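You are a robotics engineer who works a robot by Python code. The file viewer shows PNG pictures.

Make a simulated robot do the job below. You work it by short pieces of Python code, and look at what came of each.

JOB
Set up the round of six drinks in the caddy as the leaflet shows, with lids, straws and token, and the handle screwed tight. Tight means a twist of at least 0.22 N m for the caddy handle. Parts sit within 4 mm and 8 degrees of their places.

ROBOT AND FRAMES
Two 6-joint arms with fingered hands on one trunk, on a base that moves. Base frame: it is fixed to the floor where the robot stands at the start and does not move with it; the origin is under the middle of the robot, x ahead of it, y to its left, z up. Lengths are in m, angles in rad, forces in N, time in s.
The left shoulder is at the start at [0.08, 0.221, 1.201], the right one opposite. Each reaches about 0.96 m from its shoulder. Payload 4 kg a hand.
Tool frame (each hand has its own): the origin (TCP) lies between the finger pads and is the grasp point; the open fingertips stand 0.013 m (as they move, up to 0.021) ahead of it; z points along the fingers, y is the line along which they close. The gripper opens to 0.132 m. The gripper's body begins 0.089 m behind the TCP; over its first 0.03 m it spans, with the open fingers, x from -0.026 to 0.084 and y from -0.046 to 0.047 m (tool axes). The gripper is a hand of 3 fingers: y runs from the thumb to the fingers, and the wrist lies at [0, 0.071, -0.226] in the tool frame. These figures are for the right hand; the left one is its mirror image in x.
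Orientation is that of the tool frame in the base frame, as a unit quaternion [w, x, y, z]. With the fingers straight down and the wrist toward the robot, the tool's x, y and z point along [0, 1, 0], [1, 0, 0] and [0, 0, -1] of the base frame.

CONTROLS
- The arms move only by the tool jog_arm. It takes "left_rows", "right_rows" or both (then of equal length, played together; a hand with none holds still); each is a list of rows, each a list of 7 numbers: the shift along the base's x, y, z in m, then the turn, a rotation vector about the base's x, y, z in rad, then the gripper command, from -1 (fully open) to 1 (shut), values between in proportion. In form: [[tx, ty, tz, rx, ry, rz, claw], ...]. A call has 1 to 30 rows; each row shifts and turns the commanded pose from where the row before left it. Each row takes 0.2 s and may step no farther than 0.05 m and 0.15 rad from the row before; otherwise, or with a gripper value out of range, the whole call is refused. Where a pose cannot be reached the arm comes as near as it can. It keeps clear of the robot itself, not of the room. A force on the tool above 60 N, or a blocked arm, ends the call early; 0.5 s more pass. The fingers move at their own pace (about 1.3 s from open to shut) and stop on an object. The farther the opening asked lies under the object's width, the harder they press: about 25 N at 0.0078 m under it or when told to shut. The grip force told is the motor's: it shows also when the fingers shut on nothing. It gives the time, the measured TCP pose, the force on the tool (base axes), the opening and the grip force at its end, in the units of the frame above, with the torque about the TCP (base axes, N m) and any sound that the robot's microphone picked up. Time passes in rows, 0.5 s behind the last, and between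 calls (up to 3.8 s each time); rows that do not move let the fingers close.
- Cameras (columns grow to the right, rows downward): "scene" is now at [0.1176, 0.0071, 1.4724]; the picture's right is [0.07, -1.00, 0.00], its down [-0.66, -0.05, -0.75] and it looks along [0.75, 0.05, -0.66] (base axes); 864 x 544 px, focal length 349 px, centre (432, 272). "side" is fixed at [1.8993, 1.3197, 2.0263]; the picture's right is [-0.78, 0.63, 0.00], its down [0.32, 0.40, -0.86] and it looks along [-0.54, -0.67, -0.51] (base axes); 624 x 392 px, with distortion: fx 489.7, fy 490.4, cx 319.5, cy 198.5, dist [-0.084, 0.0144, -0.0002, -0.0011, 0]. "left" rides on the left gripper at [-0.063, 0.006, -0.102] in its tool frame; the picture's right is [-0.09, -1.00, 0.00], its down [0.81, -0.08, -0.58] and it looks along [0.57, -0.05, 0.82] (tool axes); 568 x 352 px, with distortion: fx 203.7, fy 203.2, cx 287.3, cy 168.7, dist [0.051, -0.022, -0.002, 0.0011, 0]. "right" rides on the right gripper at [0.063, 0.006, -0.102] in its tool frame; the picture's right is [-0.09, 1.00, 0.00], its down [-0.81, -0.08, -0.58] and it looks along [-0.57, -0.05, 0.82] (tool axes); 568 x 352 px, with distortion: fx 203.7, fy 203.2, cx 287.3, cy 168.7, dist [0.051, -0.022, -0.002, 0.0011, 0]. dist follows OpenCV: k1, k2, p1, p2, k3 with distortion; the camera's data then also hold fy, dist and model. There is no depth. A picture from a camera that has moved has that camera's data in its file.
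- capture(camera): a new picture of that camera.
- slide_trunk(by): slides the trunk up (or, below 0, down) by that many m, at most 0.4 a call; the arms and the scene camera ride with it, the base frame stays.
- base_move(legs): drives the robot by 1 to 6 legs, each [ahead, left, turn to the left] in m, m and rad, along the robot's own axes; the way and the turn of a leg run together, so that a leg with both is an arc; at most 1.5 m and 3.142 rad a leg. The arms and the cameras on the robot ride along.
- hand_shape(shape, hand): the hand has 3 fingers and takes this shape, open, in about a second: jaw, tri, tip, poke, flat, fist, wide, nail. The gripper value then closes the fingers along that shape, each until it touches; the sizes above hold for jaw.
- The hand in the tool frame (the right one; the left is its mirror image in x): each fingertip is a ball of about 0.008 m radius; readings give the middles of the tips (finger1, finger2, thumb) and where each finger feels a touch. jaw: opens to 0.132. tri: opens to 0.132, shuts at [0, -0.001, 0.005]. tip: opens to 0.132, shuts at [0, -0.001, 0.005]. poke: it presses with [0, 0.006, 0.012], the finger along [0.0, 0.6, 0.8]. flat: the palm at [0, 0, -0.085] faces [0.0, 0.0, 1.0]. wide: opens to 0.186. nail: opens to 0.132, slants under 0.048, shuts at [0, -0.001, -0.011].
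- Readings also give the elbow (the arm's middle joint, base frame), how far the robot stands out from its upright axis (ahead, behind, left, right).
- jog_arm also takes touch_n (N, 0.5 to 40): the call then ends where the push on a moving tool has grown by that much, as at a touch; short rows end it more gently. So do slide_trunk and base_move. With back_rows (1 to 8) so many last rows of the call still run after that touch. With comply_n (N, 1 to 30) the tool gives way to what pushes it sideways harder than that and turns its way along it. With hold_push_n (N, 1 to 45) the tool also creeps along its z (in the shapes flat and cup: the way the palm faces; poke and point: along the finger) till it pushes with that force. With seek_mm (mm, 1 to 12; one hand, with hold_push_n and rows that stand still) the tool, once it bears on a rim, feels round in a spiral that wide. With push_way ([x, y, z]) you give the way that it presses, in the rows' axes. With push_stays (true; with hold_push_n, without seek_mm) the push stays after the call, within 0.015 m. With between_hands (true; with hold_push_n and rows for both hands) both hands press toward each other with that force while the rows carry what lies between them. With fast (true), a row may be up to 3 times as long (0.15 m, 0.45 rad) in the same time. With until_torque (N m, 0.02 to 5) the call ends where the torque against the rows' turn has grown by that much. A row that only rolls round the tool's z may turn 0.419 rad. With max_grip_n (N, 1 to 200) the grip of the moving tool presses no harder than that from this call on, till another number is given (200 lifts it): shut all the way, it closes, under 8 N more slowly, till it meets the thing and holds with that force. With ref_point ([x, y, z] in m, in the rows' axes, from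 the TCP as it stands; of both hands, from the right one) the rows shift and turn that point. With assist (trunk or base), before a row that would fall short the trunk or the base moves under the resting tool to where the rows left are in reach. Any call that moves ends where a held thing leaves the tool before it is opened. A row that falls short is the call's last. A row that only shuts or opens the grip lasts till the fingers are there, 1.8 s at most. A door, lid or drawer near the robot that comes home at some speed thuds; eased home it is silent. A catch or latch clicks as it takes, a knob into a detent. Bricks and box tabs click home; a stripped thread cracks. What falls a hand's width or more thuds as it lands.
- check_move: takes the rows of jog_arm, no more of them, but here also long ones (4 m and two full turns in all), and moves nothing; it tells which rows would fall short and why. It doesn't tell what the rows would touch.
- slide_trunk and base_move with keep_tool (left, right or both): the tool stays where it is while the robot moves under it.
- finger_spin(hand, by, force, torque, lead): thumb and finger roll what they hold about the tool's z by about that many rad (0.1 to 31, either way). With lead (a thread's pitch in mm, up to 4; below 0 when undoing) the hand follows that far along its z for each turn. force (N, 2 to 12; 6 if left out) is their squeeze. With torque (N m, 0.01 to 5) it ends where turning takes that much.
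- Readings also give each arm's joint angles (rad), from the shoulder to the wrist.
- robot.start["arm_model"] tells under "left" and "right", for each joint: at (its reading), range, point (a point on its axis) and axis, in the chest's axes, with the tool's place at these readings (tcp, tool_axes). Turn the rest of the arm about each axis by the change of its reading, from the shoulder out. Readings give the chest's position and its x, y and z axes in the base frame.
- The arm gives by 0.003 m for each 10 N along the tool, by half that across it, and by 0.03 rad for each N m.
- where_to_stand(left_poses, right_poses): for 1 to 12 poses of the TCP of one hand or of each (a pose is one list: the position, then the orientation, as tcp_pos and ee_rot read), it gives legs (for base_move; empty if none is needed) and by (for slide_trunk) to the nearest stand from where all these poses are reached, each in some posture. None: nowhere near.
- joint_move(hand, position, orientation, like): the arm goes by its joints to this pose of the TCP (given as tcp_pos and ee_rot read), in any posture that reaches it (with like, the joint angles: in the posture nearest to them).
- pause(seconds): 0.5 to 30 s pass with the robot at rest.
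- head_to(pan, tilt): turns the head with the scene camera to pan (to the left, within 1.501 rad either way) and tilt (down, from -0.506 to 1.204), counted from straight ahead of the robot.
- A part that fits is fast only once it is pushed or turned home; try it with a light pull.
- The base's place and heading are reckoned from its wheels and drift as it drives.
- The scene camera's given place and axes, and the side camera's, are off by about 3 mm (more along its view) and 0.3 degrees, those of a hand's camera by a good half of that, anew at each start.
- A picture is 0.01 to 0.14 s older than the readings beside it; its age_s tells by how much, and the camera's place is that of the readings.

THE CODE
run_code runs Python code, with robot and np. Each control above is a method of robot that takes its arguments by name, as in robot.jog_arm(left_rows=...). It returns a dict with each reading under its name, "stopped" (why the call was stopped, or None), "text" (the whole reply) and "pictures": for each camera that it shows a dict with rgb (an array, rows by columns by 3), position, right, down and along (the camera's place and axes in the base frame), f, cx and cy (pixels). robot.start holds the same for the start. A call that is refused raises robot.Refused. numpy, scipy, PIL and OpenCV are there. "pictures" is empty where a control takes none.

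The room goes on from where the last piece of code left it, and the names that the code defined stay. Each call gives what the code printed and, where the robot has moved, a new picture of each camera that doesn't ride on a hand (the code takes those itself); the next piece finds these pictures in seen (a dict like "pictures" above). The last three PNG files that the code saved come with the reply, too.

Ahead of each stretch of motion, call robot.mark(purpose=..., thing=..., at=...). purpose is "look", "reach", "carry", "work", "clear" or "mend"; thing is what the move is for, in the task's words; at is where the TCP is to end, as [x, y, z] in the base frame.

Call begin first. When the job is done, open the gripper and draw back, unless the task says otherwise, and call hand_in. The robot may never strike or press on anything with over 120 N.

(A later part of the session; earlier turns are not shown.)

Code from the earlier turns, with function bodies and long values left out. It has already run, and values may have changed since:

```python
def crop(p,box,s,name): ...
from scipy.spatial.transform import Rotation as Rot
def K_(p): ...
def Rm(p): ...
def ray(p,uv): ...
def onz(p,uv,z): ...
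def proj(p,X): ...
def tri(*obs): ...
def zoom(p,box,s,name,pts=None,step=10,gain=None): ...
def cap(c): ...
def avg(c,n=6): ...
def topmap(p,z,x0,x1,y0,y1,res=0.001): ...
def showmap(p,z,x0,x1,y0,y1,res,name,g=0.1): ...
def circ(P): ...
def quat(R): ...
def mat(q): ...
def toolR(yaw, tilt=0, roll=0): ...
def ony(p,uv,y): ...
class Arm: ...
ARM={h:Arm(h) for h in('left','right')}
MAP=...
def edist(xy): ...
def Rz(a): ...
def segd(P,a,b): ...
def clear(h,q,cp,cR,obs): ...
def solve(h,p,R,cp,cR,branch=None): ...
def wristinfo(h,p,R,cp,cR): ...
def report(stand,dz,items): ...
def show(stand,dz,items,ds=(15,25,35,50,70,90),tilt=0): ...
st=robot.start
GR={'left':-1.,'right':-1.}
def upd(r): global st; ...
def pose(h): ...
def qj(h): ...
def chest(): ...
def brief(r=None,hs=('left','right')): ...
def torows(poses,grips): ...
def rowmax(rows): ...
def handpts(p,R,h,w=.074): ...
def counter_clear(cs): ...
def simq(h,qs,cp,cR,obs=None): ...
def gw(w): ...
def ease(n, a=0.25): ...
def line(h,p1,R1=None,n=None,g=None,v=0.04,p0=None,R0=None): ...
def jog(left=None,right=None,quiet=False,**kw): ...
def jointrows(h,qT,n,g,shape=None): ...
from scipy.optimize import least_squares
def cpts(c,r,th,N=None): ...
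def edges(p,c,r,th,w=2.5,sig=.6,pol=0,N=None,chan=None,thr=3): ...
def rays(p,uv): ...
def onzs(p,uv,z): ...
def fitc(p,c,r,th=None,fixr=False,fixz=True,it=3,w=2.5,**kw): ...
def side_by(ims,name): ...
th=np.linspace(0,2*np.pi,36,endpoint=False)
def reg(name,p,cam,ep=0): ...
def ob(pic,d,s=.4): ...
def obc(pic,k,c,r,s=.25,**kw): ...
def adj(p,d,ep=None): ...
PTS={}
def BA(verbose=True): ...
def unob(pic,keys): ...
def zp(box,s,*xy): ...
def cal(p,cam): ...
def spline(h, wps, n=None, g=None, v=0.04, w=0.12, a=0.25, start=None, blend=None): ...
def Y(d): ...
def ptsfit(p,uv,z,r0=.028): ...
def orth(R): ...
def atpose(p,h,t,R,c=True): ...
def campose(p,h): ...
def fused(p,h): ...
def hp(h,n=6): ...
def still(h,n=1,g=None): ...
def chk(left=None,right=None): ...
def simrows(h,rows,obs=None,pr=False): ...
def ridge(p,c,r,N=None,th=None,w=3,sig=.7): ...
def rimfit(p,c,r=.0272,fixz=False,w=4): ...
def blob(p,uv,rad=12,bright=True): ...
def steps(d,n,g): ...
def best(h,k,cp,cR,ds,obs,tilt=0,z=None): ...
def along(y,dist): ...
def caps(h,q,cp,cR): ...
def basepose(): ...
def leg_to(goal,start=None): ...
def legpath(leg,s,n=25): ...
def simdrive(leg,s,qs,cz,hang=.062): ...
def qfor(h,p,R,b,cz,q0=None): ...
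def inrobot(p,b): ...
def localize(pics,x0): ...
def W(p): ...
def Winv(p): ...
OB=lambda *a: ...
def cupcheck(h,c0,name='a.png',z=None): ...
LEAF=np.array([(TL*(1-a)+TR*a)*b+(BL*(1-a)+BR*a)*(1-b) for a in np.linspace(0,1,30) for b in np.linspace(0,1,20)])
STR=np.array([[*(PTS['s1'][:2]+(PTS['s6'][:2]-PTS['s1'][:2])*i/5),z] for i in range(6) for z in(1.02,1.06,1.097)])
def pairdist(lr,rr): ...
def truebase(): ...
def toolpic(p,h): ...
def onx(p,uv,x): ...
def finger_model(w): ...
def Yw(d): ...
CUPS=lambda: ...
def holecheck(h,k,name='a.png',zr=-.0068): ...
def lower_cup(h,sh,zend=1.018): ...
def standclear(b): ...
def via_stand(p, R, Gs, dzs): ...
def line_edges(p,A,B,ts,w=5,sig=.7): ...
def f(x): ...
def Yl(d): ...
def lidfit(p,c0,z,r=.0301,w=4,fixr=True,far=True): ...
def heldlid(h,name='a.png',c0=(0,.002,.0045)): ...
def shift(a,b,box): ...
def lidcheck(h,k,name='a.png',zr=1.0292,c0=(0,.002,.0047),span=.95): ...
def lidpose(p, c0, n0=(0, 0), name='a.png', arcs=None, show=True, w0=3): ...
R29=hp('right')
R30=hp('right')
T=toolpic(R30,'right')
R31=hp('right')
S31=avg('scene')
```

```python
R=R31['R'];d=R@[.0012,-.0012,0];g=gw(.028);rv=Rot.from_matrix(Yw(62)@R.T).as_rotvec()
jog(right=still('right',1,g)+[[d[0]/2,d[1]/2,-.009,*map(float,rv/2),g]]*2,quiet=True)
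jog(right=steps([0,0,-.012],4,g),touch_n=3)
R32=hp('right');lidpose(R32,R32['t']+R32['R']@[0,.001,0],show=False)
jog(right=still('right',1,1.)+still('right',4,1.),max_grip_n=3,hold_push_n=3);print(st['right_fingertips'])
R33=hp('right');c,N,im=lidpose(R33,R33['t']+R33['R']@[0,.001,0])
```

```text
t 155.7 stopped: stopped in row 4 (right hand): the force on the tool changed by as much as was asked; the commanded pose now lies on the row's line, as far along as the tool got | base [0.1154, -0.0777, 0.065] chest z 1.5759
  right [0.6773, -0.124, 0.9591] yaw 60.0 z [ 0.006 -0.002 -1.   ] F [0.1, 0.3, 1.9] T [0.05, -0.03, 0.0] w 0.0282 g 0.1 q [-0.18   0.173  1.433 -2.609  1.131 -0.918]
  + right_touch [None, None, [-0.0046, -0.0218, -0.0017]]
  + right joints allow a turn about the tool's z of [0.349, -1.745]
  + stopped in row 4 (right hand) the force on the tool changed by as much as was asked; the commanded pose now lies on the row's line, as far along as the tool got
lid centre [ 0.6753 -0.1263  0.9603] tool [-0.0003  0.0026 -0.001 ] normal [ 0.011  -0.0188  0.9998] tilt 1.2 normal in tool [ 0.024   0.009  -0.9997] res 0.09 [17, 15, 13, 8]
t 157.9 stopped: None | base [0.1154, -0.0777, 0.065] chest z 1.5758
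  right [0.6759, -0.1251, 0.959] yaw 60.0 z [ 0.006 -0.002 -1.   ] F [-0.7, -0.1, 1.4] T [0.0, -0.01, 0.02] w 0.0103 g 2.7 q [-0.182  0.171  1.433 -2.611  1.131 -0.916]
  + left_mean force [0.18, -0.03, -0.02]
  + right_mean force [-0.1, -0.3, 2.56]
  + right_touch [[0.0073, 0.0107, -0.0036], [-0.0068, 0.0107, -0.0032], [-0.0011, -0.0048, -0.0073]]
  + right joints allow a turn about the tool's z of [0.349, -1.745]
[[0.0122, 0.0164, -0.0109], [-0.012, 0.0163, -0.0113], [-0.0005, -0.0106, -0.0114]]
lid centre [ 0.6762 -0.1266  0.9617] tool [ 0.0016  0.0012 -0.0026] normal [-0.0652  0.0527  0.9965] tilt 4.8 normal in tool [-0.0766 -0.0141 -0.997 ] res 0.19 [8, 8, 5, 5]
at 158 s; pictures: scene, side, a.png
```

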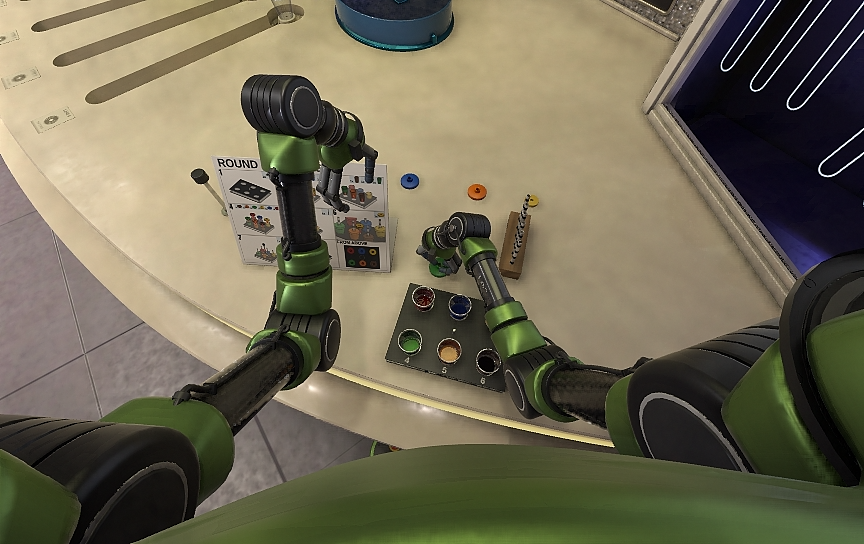

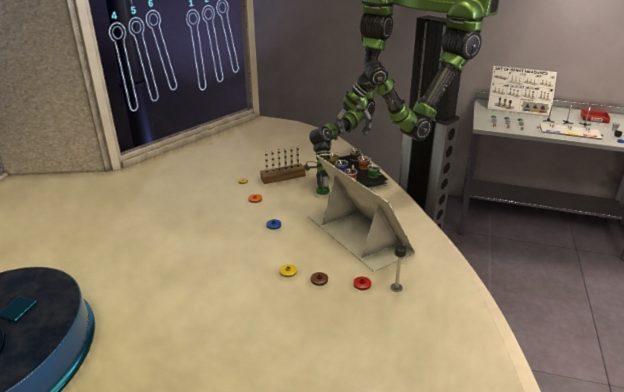

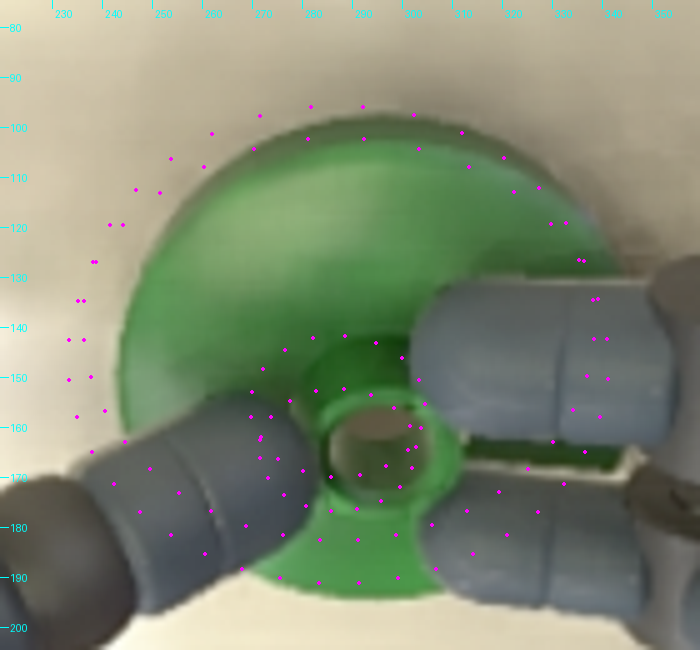

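```python
def lp(h,c0,show=True,name=None):
    p=hp(h);c,N,im=lidpose(p,p['t']+p['R']@np.array(c0),name=name,show=show,w0=4);return p,p['R'].T@(c-p['t']),N,im
c,N,im0=lidpose(R33,R33['t']+R33['R']@[0,.005,-.001],name=None,w0=4)
jog(right=[[0,0,.003,0,0,0,1.],[0,0,.004,0,0,0,1.]]);Ra,ca,N,im1=lp('right',[0,.005,0])
jog(right=still('right',12));Rb,cb,N,im2=lp('right',ca)
print(shift(Ra,Rb,(238,92,300,140)))
side_by([im1,im2],'a.png')
```

```text
lid centre [ 0.6724 -0.1297  0.9603] tool [-0.0002  0.0058 -0.0012] normal [ 0.018  -0.0157  0.9997] tilt 1.4 normal in tool [ 0.0297  0.0036 -0.9996] res 0.07 [17, 13, 9, 4]
t 158.7 stopped: None | base [0.1154, -0.0777, 0.065] chest z 1.575
  right [0.6755, -0.1239, 0.9652] yaw 60.0 z [ 0.006 -0.002 -1.   ] F [0.7, -0.5, -0.5] T [0.01, -0.01, 0.0] w 0.01 g 2.9 q [-0.182  0.169  1.454 -2.615  1.147 -0.906]
  + right_touch [[0.0079, 0.0108, -0.0051], [-0.0064, 0.0111, -0.0043], [-0.0012, -0.006, -0.0076]]
  + right joints allow a turn about the tool's z of [0.349, -1.571]
lid centre [ 0.6719 -0.1292  0.9659] tool [-0.0002  0.0058 -0.0009] normal [ 0.0064 -0.029   0.9996] tilt 1.7 normal in tool [ 0.0259  0.0213 -0.9994] res 0.08 [17, 11, 9, 6]
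t 161.2 stopped: None | base [0.1154, -0.0777, 0.065] chest z 1.575
  right [0.6758, -0.1239, 0.9655] yaw 60.0 z [ 0.006 -0.002 -1.   ] F [-0.2, -0.1, 0.9] T [-0.03, 0.0, 0.02] w 0.01 g 3.3 q [-0.182  0.169  1.454 -2.616  1.147 -0.906]
  + left_mean force [0.03, -0.24, -0.05]
  + right_mean force [-0.08, 0.13, -0.03]
  + right_touch [[0.007, 0.0109, -0.0045], [-0.0068, 0.011, -0.0037], [-0.0006, -0.0054, -0.0084]]
  + right joints allow a turn about the tool's z of [0.349, -1.571]
lid centre [ 0.6725 -0.1294  0.9675] tool [ 0.0001  0.0059 -0.0022] normal [-0.0112  0.0024  0.9999] tilt 0.7 normal in tool [-0.0049  0.0029 -1.    ] res 0.11 [17, 11, 9, 9]
[-0.0712 -0.0338]
at 161 s; pictures: scene, side, a.png
```

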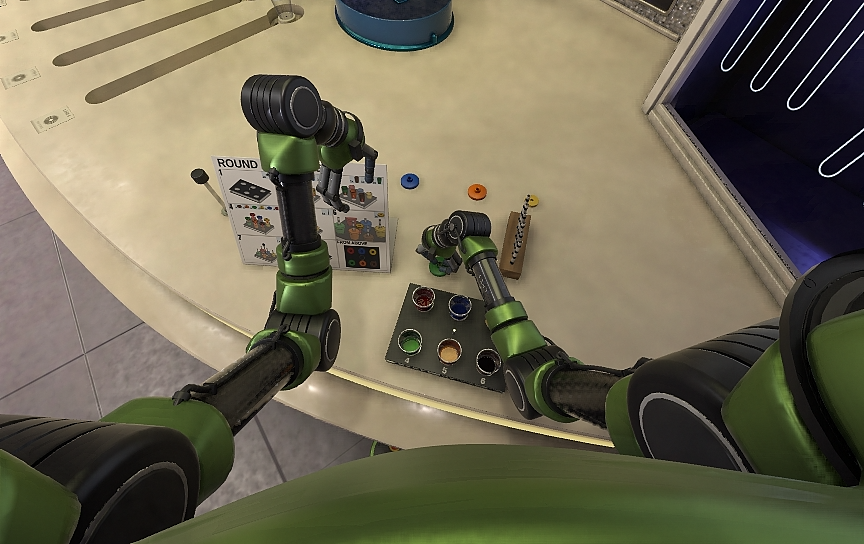

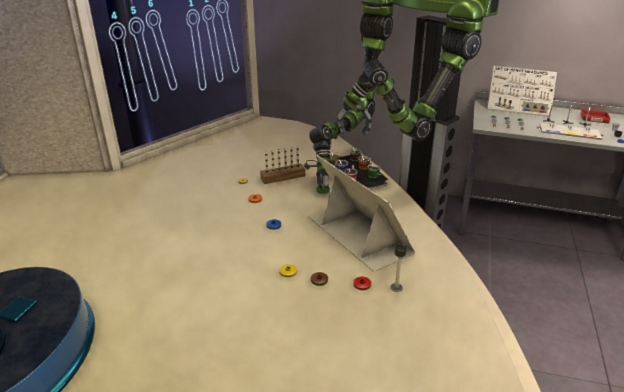

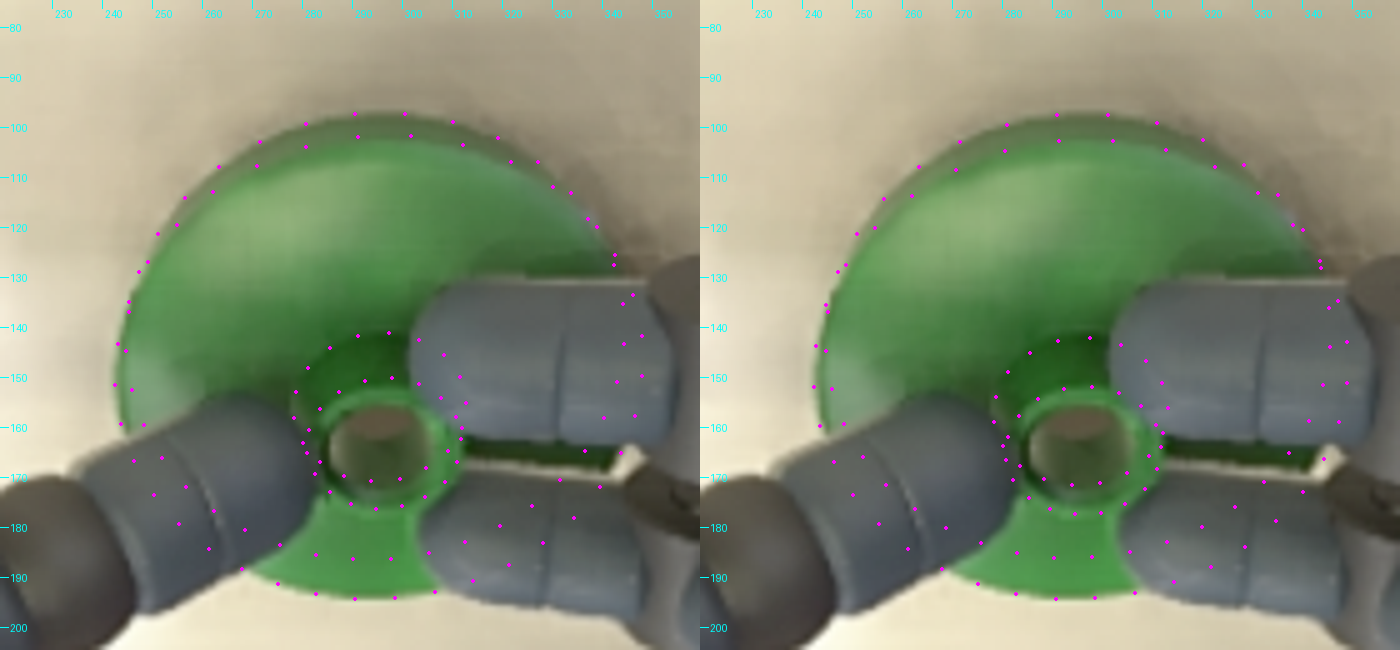

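```python
pr,Rr=pose('right')
robot.mark(purpose='carry',thing='green lid',at=W([*MAP['h4'],1.03]).tolist())
jog(right=spline('right',[([.655,-.118,1.062],Yw(75))],v=.022,a=.4))
Rc,cc,N,im3=lp('right',cb);print(shift(Rb,Rc,(280,140,315,180)))
side_by([im2,im3],'a.png')
```

```text
t 163.2 stopped: None | base [0.1154, -0.0777, 0.065] chest z 1.575
  right [0.6545, -0.1168, 1.0618] yaw 73.0 z [-0.004 -0.001 -1.   ] F [-0.4, -0.1, 0.2] T [0.0, 0.04, 0.0] w 0.01 g 2.5 q [-0.185  0.18   1.726 -2.56   1.508 -0.939]
  + right_touch [[0.0068, 0.0106, -0.0046], [-0.0069, 0.0108, -0.0036], [0.0004, -0.004, -0.009]]
  + right joints allow a turn about the tool's z of [0.524, -0.873]
lid centre [ 0.652  -0.1225  1.0627] tool [-0.0004  0.0057  0.0001] normal [-0.0192 -0.0613  0.9979] tilt 3.7 normal in tool [-0.0038  0.0667 -0.9978] res 0.09 [17, 8, 8, 4]
[-0.2297  0.106 ]
at 163 s; pictures: scene, side, a.png
```

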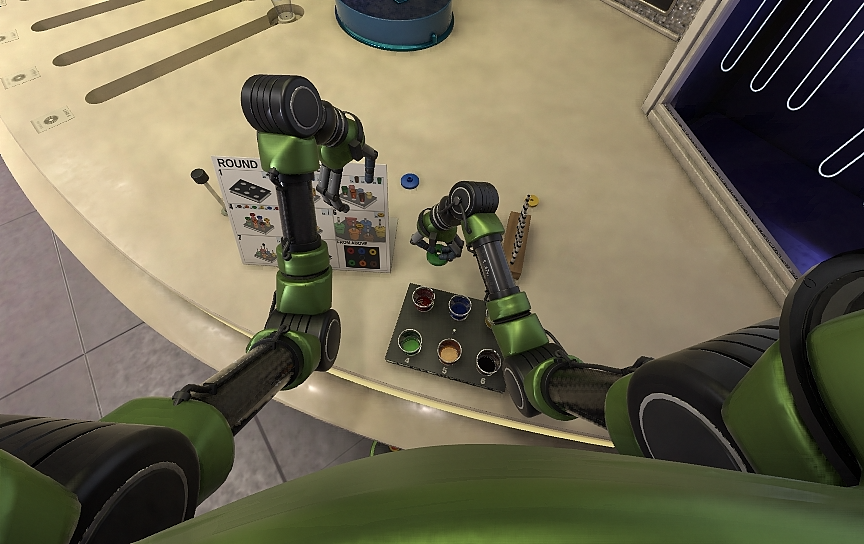

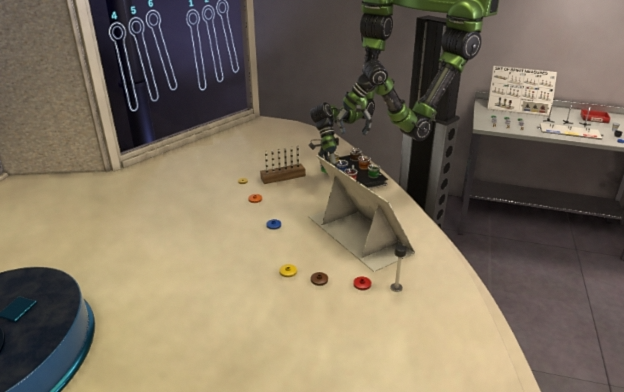

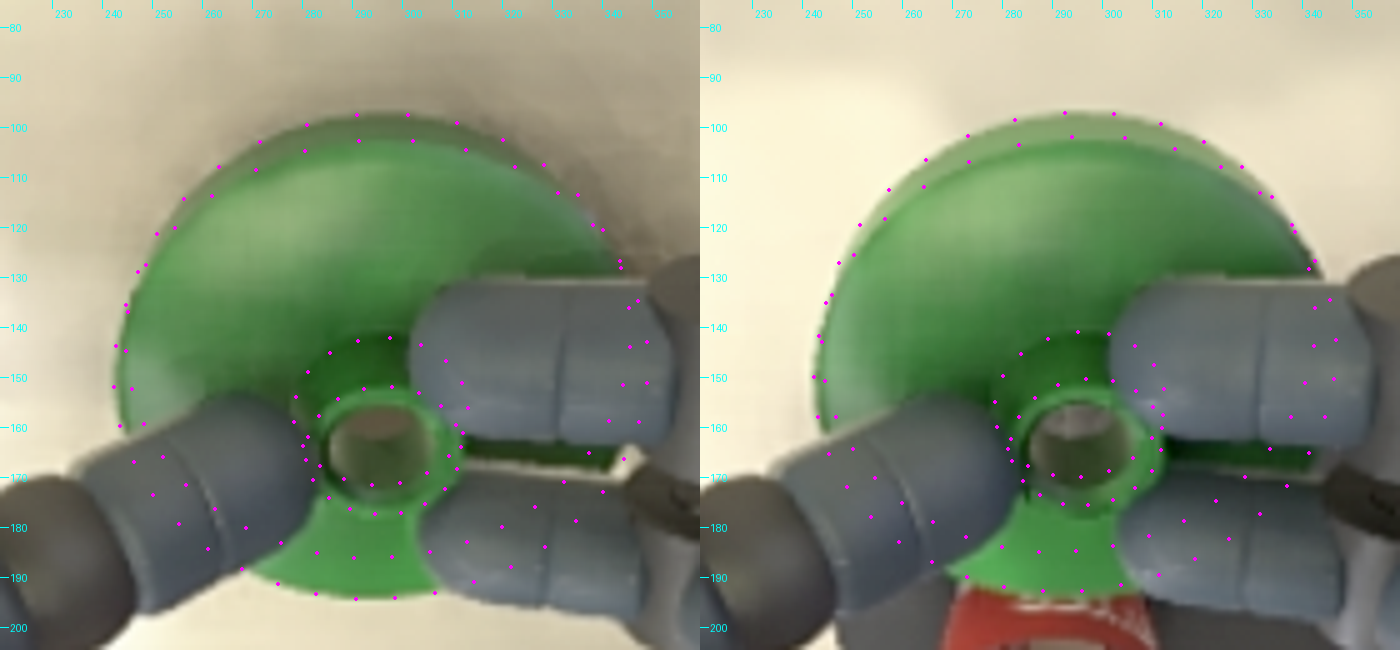

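```python
tg=W(PTS['h4'])[:2]+[.0007,-.0013]-(Yw(90)@[-.0002,.0058,0])[:2]
rr=spline('right',[([*((tg+pose('right')[0][:2])/2),1.068],Yw(83)),([*tg,1.061],Yw(90))],v=.032,a=.3)
simrows('right',rr,obs=OB(LEAF,STR));print(pairdist(still('left'),rr))
def lidxy(p,c0,fitz=False):
    cam=p['position']-np.array(c0);a=np.arctan2(cam[1],cam[0]);x=np.array(c0,float)
    sg=1 if p['R'][:,0]@cam>0 else -1
    arcs=[(.0301,-.0083,np.linspace(-.85,.85,21)),(.0301,0,np.r_[sg*np.linspace(1.15,1.75,7),np.pi+np.linspace(-.25,.25,7)])]
    for it in range(3):
        E=[edges(p,x+[0,0,dz],r,a+t,w=3 if it==0 else 1.5,thr=5) for r,dz,t in arcs]
        def f(u):
            z=u[2] if fitz else x[2]
            return np.concatenate([(np.linalg.norm(onzs(p,e,z+dz)[:,:2]-u[:2],axis=1)-r)*1000 for e,(r,dz,t) in zip(E,arcs) if len(e)])
        s=least_squares(f,x,loss='cauchy',f_scale=.15,x_scale=.001);x[:2]=s.x[:2]
        if fitz:x[2]=s.x[2]
    return x,np.median(np.abs(s.fun)).round(2),[len(e) for e in E]
def lidcheck(h,k,name='a.png',zr=1.0295,c0=(0,.0058,-.0012),span=.9):
    p=hp(h);t,R=p['t'],p['R'];c=t+R@np.array(c0);cam=p['position']-t;a=np.arctan2(cam[1],cam[0])
    c1,m,n=lidxy(p,c);print('lid',c1,m,n,'tool',R.T@(c1-t),'free z',R.T@(lidxy(p,c1,True)[0]-t))
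    cc=np.r_[W(PTS[k])[:2],zr]
    for it in range(3):
        e=ridge(p,cc,.0271,th=a+np.linspace(-span,span,50),w=4 if it==0 else 1.5)
        s=least_squares(lambda x:(np.linalg.norm(onzs(p,e,zr)[:,:2]-x,axis=1)-.0271)*1000,cc[:2],loss='cauchy',f_scale=.2,x_scale=.001);cc[:2]=s.x
    sh=cc[:2]-c1[:2];print('cup',cc,len(e),np.median(np.abs(s.fun)).round(2),'map',W(PTS[k]),'shift',sh)
    zoom(p,(210,65,370,210),6.5,name,proj(p,np.r_[cpts(c1,.0301,th),cpts(c1-[0,0,.0083],.0301,th),cpts(c1+[0,0,.0098],.0083,th[::2]),cpts(cc,.0271,a+np.linspace(-1.4,1.4,17))]),gain=.7);return p,sh
if chk(None,rr):
    jog(right=rr)
    R34,sh=lidcheck('right','h4');print(shift(Rc,R34,(280,140,315,180)))
```

```text
right 11 rows (np.float64(0.027), np.float64(0.034)) joint margin 0.24 clear 0.064 ikerr 0.0000 arm low 1.138 [-0.6  -0.19  2.12 -2.62  1.46 -0.8 ]
0.083
t 165.8 stopped: None | base [0.1154, -0.0777, 0.065] chest z 1.5743
  right [0.4435, -0.04, 1.0612] yaw 87.8 z [-0.    -0.004 -1.   ] F [-1.1, 0.1, -0.6] T [0.0, -0.01, -0.02] w 0.01 g 3.1 q [-0.604 -0.197  2.136 -2.63   1.457 -0.796]
  + right_touch [[0.0065, 0.0108, -0.0052], [-0.0067, 0.0117, -0.004], [0.0002, -0.0034, -0.0094]]
  + right joints allow a turn about the tool's z of [0.349, -0.873]
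lid [ 0.4426 -0.0456  1.0621] 0.11 [18, 12] tool [-0.      0.0055 -0.0012] free z [ 0.0002  0.0057 -0.0017]
cup [ 0.444  -0.0438  1.0295] 50 0.12 map [ 0.4425 -0.0424  0.9846] shift [0.0014 0.0018]
[ 0.5667 -0.6392]
at 166 s; pictures: scene, side, a.png
```

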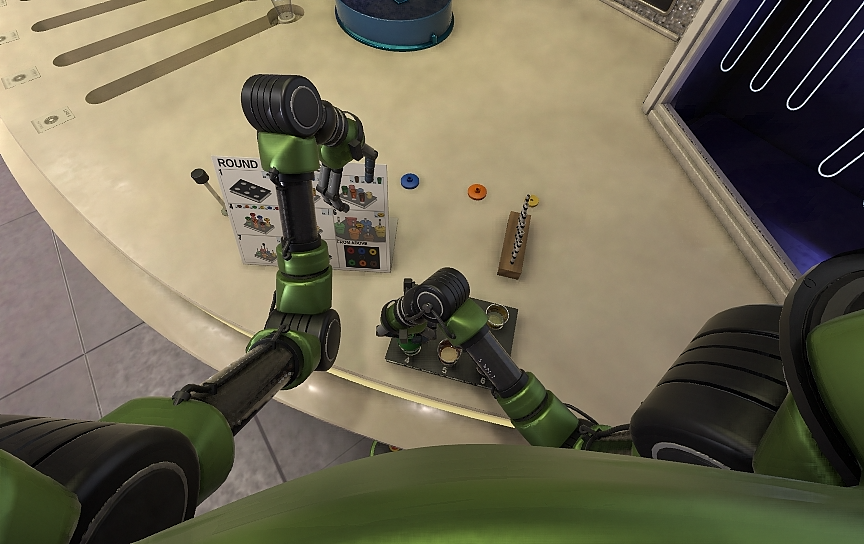

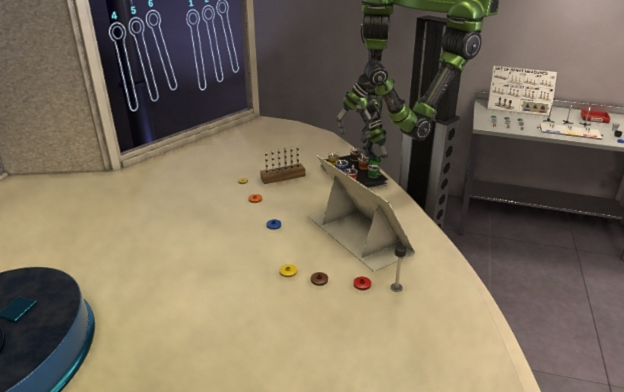

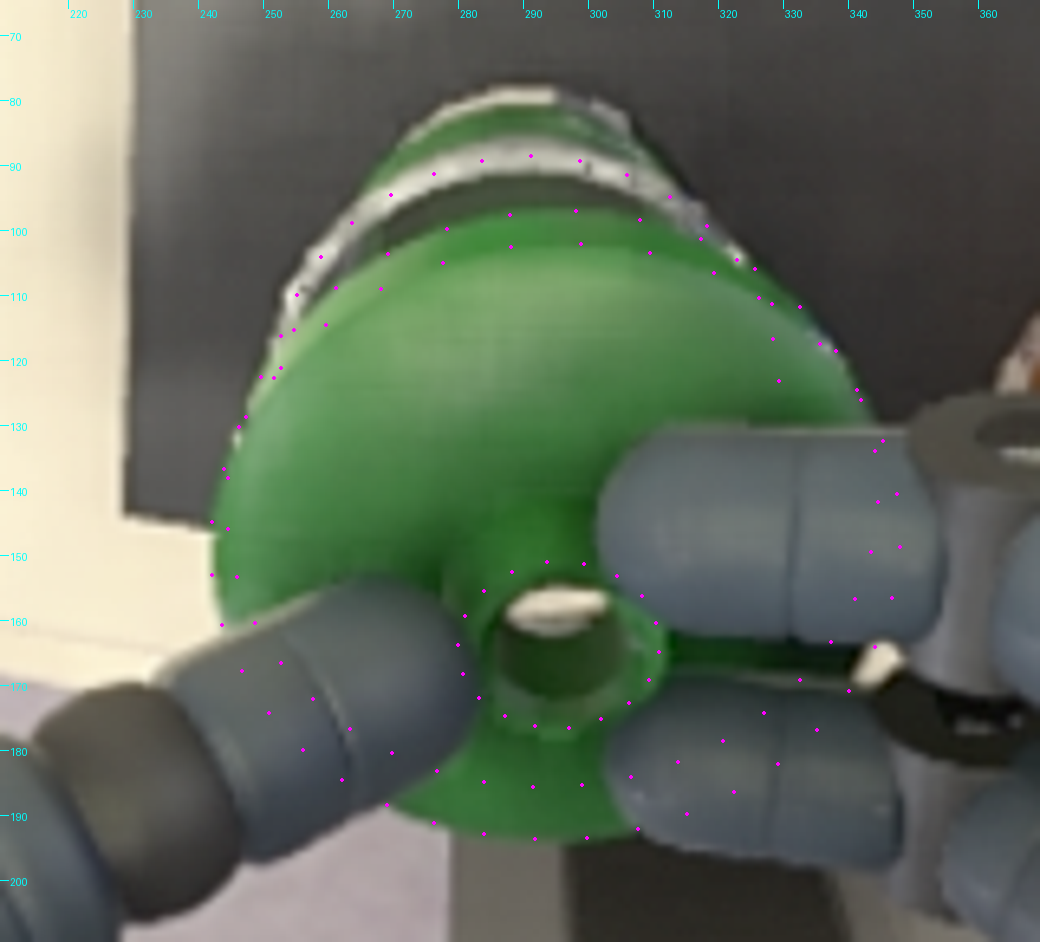

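```python
jog(right=steps([sh[0],sh[1],-.014],2,1.)+steps([0,0,-.021],6,1.),touch_n=3)
R35=hp('right');print(R35['t']);c1,m,n=lidxy(R35,R35['t']+R35['R']@[0,.0055,-.0012],True);print(c1,m,n,R35['R'].T@(c1-R35['t']))
zoom(R35,(210,65,370,210),6.5,'a.png',gain=.7)
```

```text
t 168.3 stopped: stopped in row 8 (right hand): the force on the tool changed by as much as was asked; the commanded pose now lies on the row's line, as far along as the tool got | base [0.1154, -0.0777, 0.065] chest z 1.5742
  right [0.4446, -0.0379, 1.0292] yaw 87.7 z [-0.002 -0.002 -1.   ] F [-1.4, 0.1, -0.1] T [-0.02, -0.03, 0.0] w 0.0104 g 3.4 q [-0.602 -0.206  2.054 -2.621  1.379 -0.841]
  + right_touch [[0.0076, 0.011, -0.0038], [-0.0071, 0.0115, -0.0026], [0.0001, -0.0041, -0.0104]]
  + right joints allow a turn about the tool's z of [0.349, -0.873]
  + heard snap
  + stopped in row 8 (right hand) the force on the tool changed by as much as was asked; the commanded pose now lies on the row's line, as far along as the tool got
[ 0.4446 -0.038   1.0298]
[ 0.4447 -0.0437  1.0319] 0.15 [17, 13] [ 0.0003  0.0057 -0.0021]
at 168 s; pictures: scene, side, a.png
```

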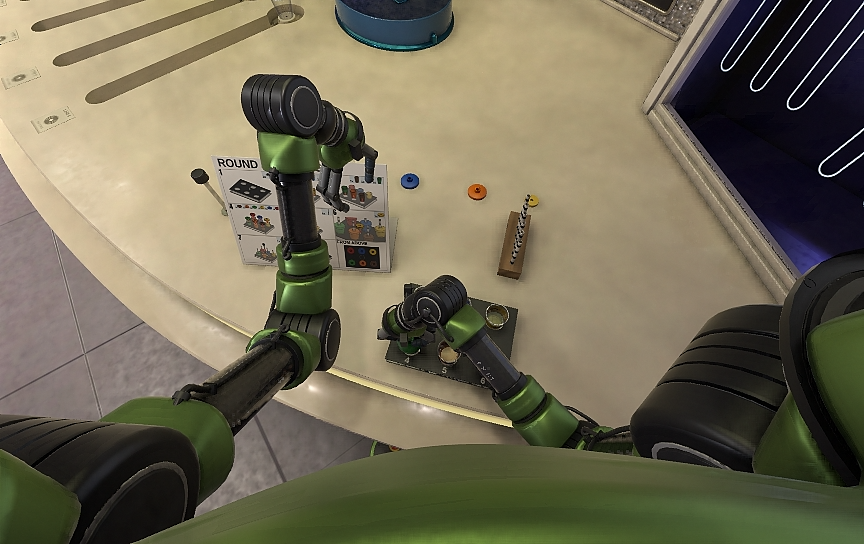

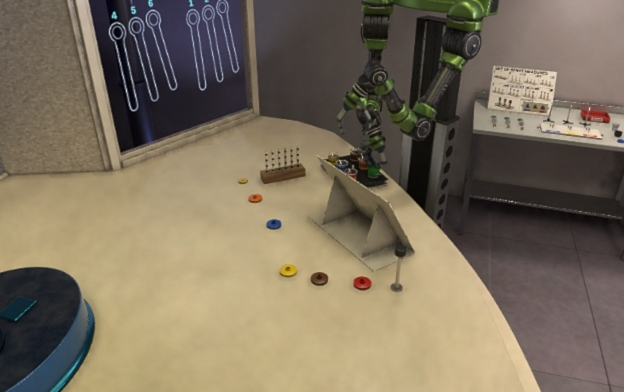

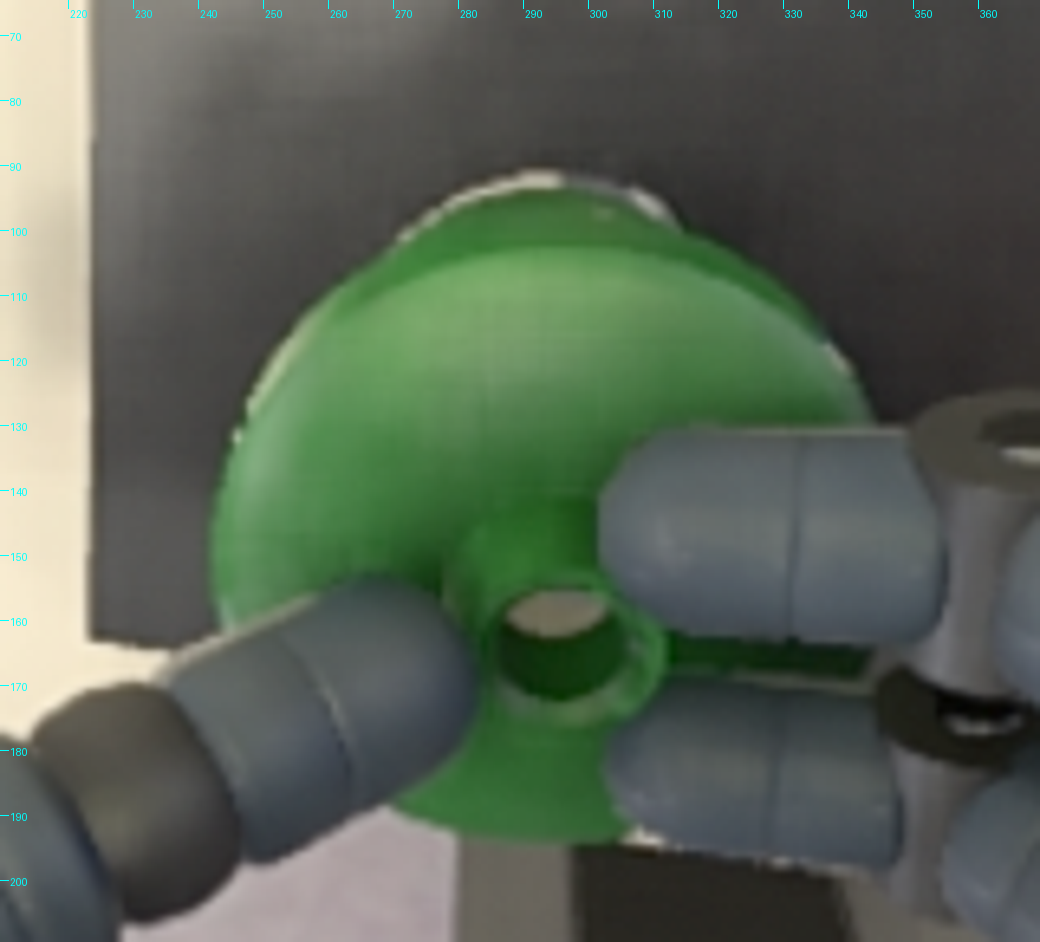

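```python
YO=.004;GO=gw(.026)
pr,Rr=pose('right');Rg=Yw(38);pl_=W(PTS['olid']);tg=pl_[:2]-(Rg@[0,YO,0])[:2];DZ=.165
rr=still('right',1,GO)+spline('right',[(pr+[0,0,.06],None),(W([.75,-.17,1.13]),Yw(55)),([*tg,.972+DZ],Rg)],g=GO,v=.045,blend=.05)
simrows('right',rr,obs=OB(LEAF,STR));pd=pairdist(still('left'),rr);print(pd)
def lowcheck(h,p,R,dz,obs):
    cp,cR=chest();cp2=cp-[0,0,dz];s=[-.1,.9,.8,-2.7,1.1,-.7] if h=='right' else [-.5,.9,.8,.4,-1.1,2.4]
    q,e=ARM[h].ik(cR.T@(np.array(p)-cp2),cR.T@R,s,it=80);o='left' if h=='right' else 'right'
    print('at grasp',q.round(2),'err %.4f'%e,'wd %.3f'%wristinfo(h,p,R,cp2,cR),'clear %.3f'%clear(h,q,cp2,cR,obs),'other arm %.3f'%clear(o,qj(o),cp2,cR,obs))
lowcheck('right',[*tg,.958],Rg,DZ,OB(LEAF,STR,CUPS()))
if pd>.03 and chk(None,rr):
    robot.mark(purpose='reach',thing='orange lid',at=[*tg,.958])
    jog(right=rr)
    p=hp('right');c,r,m,e=lidfit(p,pl_,.9605,fixr=False,w=4);print(c,r,m,len(e),p['R'].T@(c-p['t']))
    zoom(p,(0,0,568,352),2.2,'a.png',proj(p,cpts(c,r,th)),step=50)
    S36=avg('scene');zoom(S36,(370,270,540,405),7,'b.png',gain=.7)
```

```text
right 19 rows (np.float64(0.042), np.float64(0.083)) joint margin 0.17 clear 0.083 ikerr 0.0000 arm low 1.137 [ 0.08  0.98  0.6  -2.68  1.04 -0.77]
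0.081
at grasp [ 0.08  1.    0.53 -2.66  0.99 -0.8 ] err 0.0000 wd 0.712 clear 0.050 other arm 0.088
t 174.1 stopped: None | base [0.1154, -0.0777, 0.065] chest z 1.5756
  right [0.9393, -0.2635, 1.1379] yaw 36.3 z [ 0.007  0.001 -1.   ] F [-0.1, -0.5, -0.3] T [0.04, -0.01, -0.02] w 0.0264 g 0.1 q [ 0.082  0.955  0.656 -2.677  1.061 -0.768]
  + right joints allow a turn about the tool's z of [0.175, -0.175]
[ 0.9361 -0.2674  0.9605] 0.029936154381253254 0.10012980977232994 70 [0.0004 0.0052 0.1771]
at 174 s; pictures: scene, side, a.png, b.png
```

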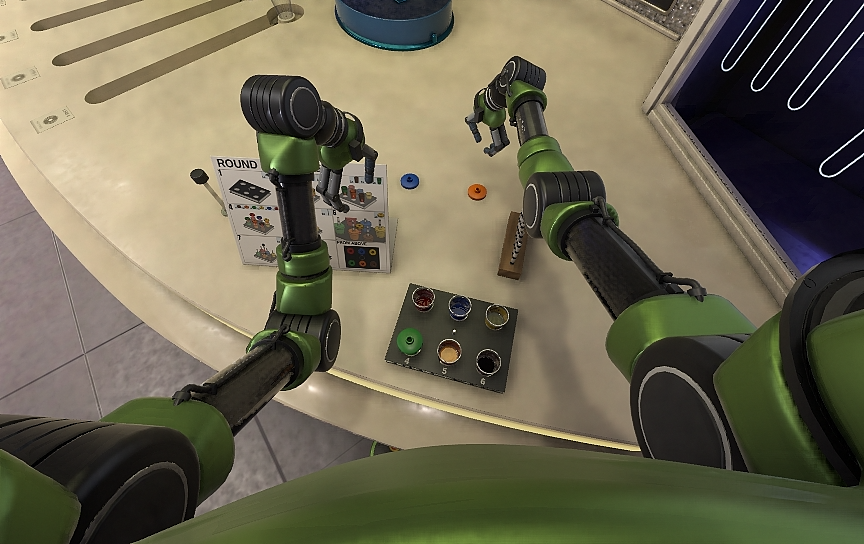

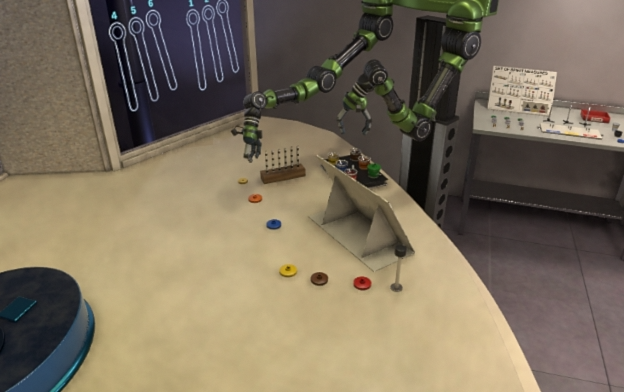

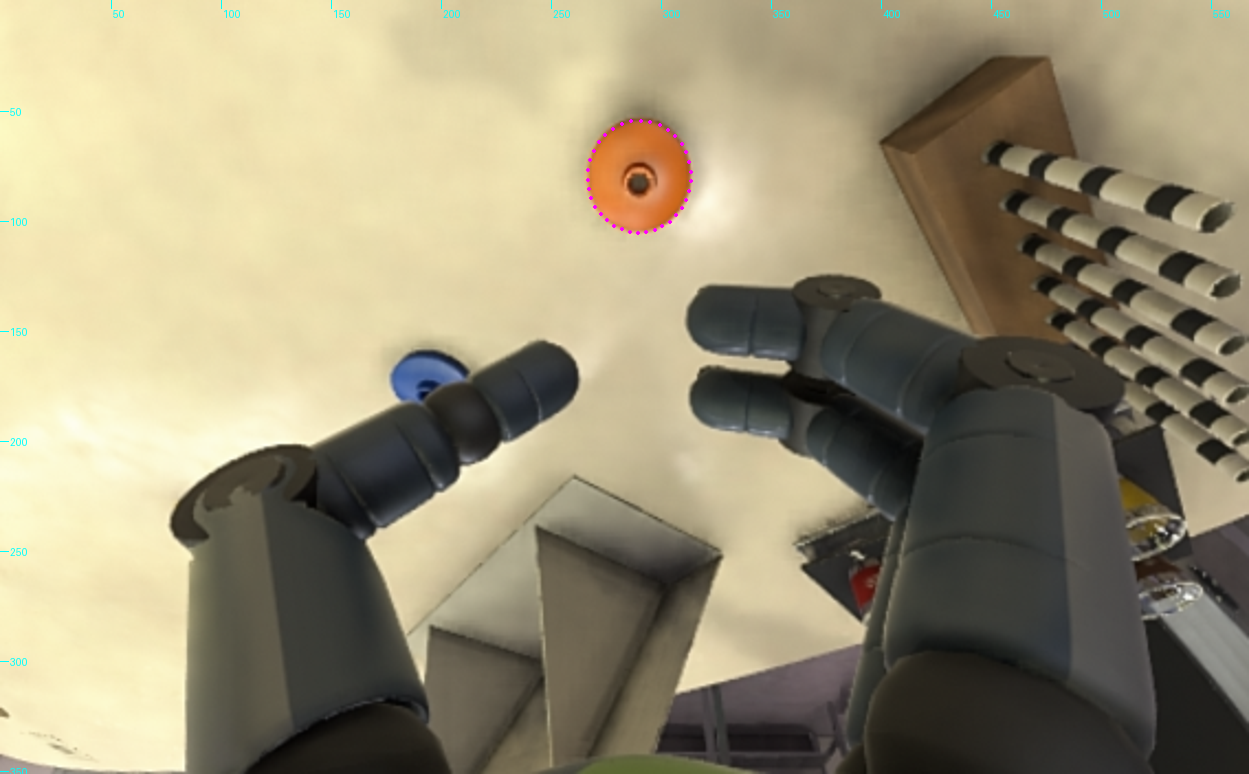

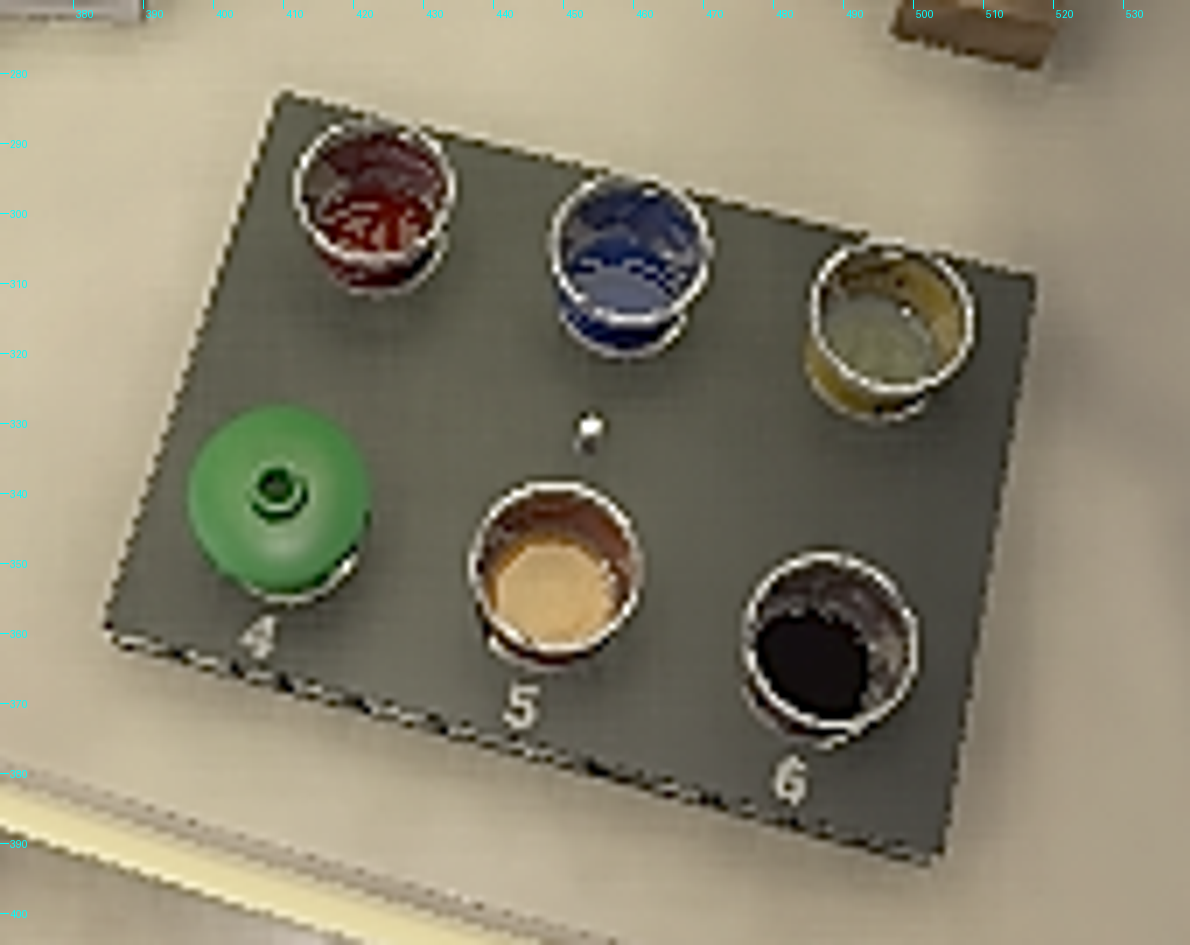

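```python
R36=p
def lidgrab(h,c0,name='a.png'):
    p=hp(h);c,m,n=lidxy(p,[c0[0],c0[1],.9605]);c,m,n=lidxy(p,c);o=p['R'].T@(c-p['t']);print('lid',c,m,n,'tool',o,'tcp',p['t'])
    d=c-p['t']-p['R']@[0,YO,0];print('corr',d[:2])
    assert np.hypot(*d[:2])<.008 and m<.3
    zc=p['R'][:,2];rv=np.cross(zc,[0,0,-1.]);rv=rv if np.linalg.norm(rv)>.006 else rv*0
    dz=p['t'][2]-.955
    jog(**{h:[[d[0],d[1],-.004,*map(float,rv),GO]]+steps([0,0,-(dz-.004)],5,GO)},touch_n=3)
    jog(**{h:still(h,1,1.)+still(h,3,1.)},max_grip_n=3,hold_push_n=3);print(st[h+'_fingertips'])
    p=hp(h);c,m,n=lidxy(p,p['t']+p['R']@[0,.0055,-.0012],True);print('held',p['R'].T@(c-p['t']),m,n)
    zoom(p,(210,65,370,210),5,name,proj(p,np.r_[cpts(c,.0301,th),cpts(c-[0,0,.0083],.0301,th)]),gain=.7);return p
upd(robot.slide_trunk(by=-.162));brief(hs=['right'])
R37=lidgrab('right',c)
```

```text
t 176.7 stopped: None | base [0.1154, -0.0777, 0.065] chest z 1.4143
  right [0.9405, -0.2635, 0.9755] yaw 36.4 z [ 0.007  0.001 -1.   ] F [0.9, 0.7, -0.1] T [0.03, 0.01, -0.03] w 0.0264 g 0.1 q [ 0.082  0.958  0.651 -2.677  1.061 -0.768]
lid [ 0.9372 -0.2668  0.9605] 0.05 [18, 14] tool [0.0019 0.0044 0.0155] tcp [ 0.9396 -0.2627  0.976 ]
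corr [ 0.0009 -0.0017]
t 178.8 stopped: stopped in row 6 (right hand): the force on the tool changed by as much as was asked; the commanded pose now lies on the row's line, as far along as the tool got | base [0.1154, -0.0777, 0.065] chest z 1.4143
  right [0.9429, -0.2633, 0.9602] yaw 36.3 z [-0.002 -0.008 -1.   ] F [1.2, -0.4, 2.0] T [0.03, -0.05, 0.03] w 0.026 g 0.0 q [ 0.082  0.998  0.527 -2.665  0.993 -0.806]
  + right_touch [None, None, [-0.0021, -0.0205, 0.0]]
  + right joints allow a turn about the tool's z of [0.175, -0.175]
  + stopped in row 6 (right hand) the force on the tool changed by as much as was asked; the commanded pose now lies on the row's line, as far along as the tool got
t 180.6 stopped: None | base [0.1154, -0.0777, 0.065] chest z 1.4143
  right [0.941, -0.264, 0.9581] yaw 36.3 z [-0.006 -0.008 -1.   ] F [-0.1, -0.8, 3.7] T [0.0, -0.02, -0.02] w 0.0116 g 2.7 q [ 0.082  1.007  0.506 -2.662  0.984 -0.813]
  + left_mean force [0.15, 0.15, 0.08]
  + right_mean force [-0.13, 0.38, 1.89]
  + right_touch [[0.0076, 0.0111, -0.0052], [-0.0072, 0.0079, -0.0035], [0.0004, -0.0068, -0.0076]]
  + right joints allow a turn about the tool's z of [0.175, -0.175]
[[0.0125, 0.0162, -0.0109], [-0.012, 0.0136, -0.0116], [0.0002, -0.0129, -0.0126]]
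held [ 0.0011  0.0046 -0.0027] 0.07 [20, 12]
at 181 s; pictures: scene, side, a.png
```

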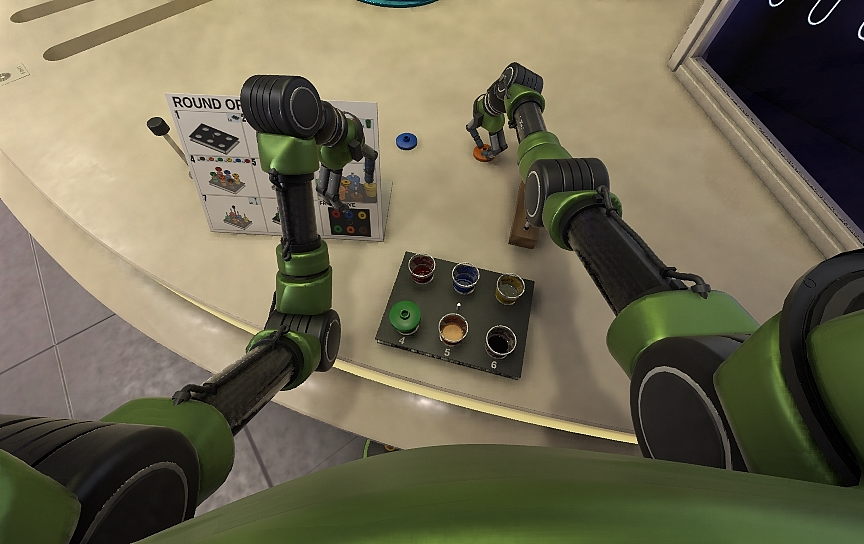

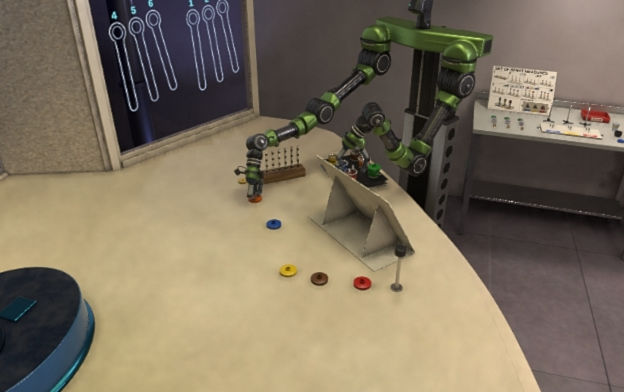

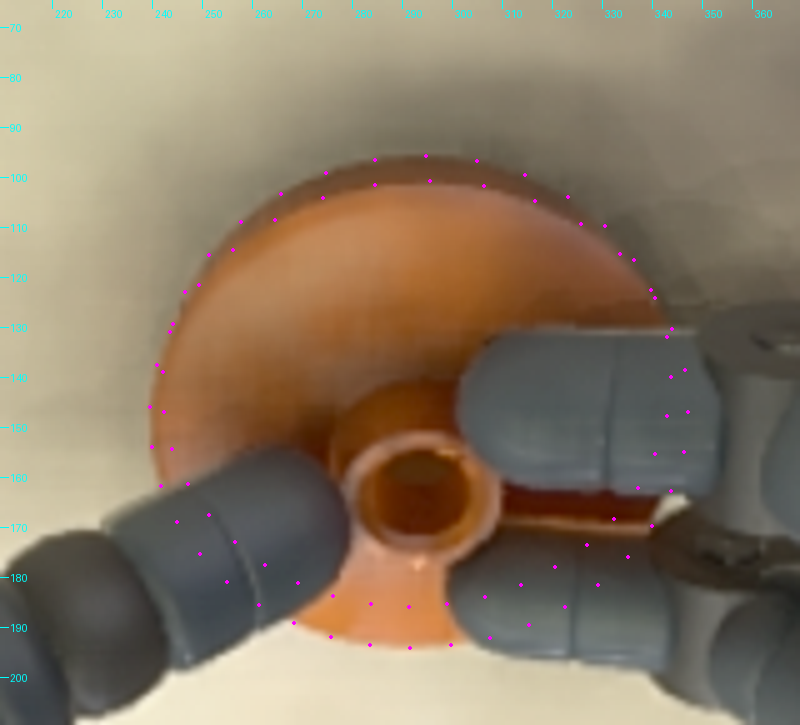

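```python
robot.mark(purpose='carry',thing='orange lid',at=W([*MAP['h5'],1.03]).tolist())
upd(robot.slide_trunk(by=.162));brief(hs=['right'])
p=hp('right');c,m,n=lidxy(p,p['t']+p['R']@[.001,.0046,-.002],True);o=p['R'].T@(c-p['t']);print('held',o,m,n)
assert o[2]<.0005 and m<.3
tg=W(PTS['h5'])[:2]+[.0012,-.001]-(Yw(74)@[o[0],o[1],0])[:2]
rr=spline('right',[(W([.70,-.17,1.10]),Yw(52)),([*(tg+[.04,-.005]),1.068],Yw(71)),([*tg,1.061],Yw(74))],v=.036,a=.3)
simrows('right',rr,obs=OB(LEAF,STR));print(pairdist(still('left'),rr))
if chk(None,rr):
    jog(right=rr)
    R38,sh=lidcheck('right','h5',c0=[o[0],o[1],-.0017])
```

```text
t 183.2 stopped: None | base [0.1154, -0.0777, 0.065] chest z 1.5736
  right [0.9412, -0.2651, 1.1182] yaw 36.3 z [-0.006 -0.008 -1.   ] F [-0.6, 0.5, -0.3] T [0.01, 0.02, 0.0] w 0.0112 g 3.2 q [ 0.082  0.995  0.532 -2.667  0.997 -0.806]
  + right_touch [[0.0075, 0.0112, -0.0048], [-0.0054, 0.008, -0.0047], [0.0019, -0.006, -0.0082]]
held [ 0.0012  0.0043 -0.0023] 0.08 [20, 12]
right 22 rows (np.float64(0.033), np.float64(0.051)) joint margin 0.16 clear 0.069 ikerr 0.0000 arm low 1.137 [-0.43 -0.45  2.33 -2.67  1.36 -0.74]
0.147
t 188.8 stopped: None | base [0.1154, -0.0777, 0.065] chest z 1.5735
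  right [0.415, -0.1252, 1.0637] yaw 71.9 z [-0.005  0.009 -1.   ] F [-1.0, 0.8, -0.6] T [0.0, -0.02, 0.01] w 0.0111 g 2.9 q [-0.422 -0.442  2.33  -2.66   1.367 -0.737]
  + right_touch [[0.0068, 0.0091, -0.005], [-0.0065, 0.0081, -0.0047], [0.0009, -0.0062, -0.0095]]
  + right joints allow a turn about the tool's z of [0.175, -0.873]
lid [ 0.4142 -0.1302  1.0654] 0.07 [16, 13] tool [ 0.0014  0.0039 -0.0017] free z [ 0.0015  0.0039 -0.0018]
cup [ 0.4156 -0.1325  1.0295] 50 0.13 map [ 0.4132 -0.1295  0.985 ] shift [ 0.0014 -0.0024]
at 189 s; pictures: scene, side, a.png
```

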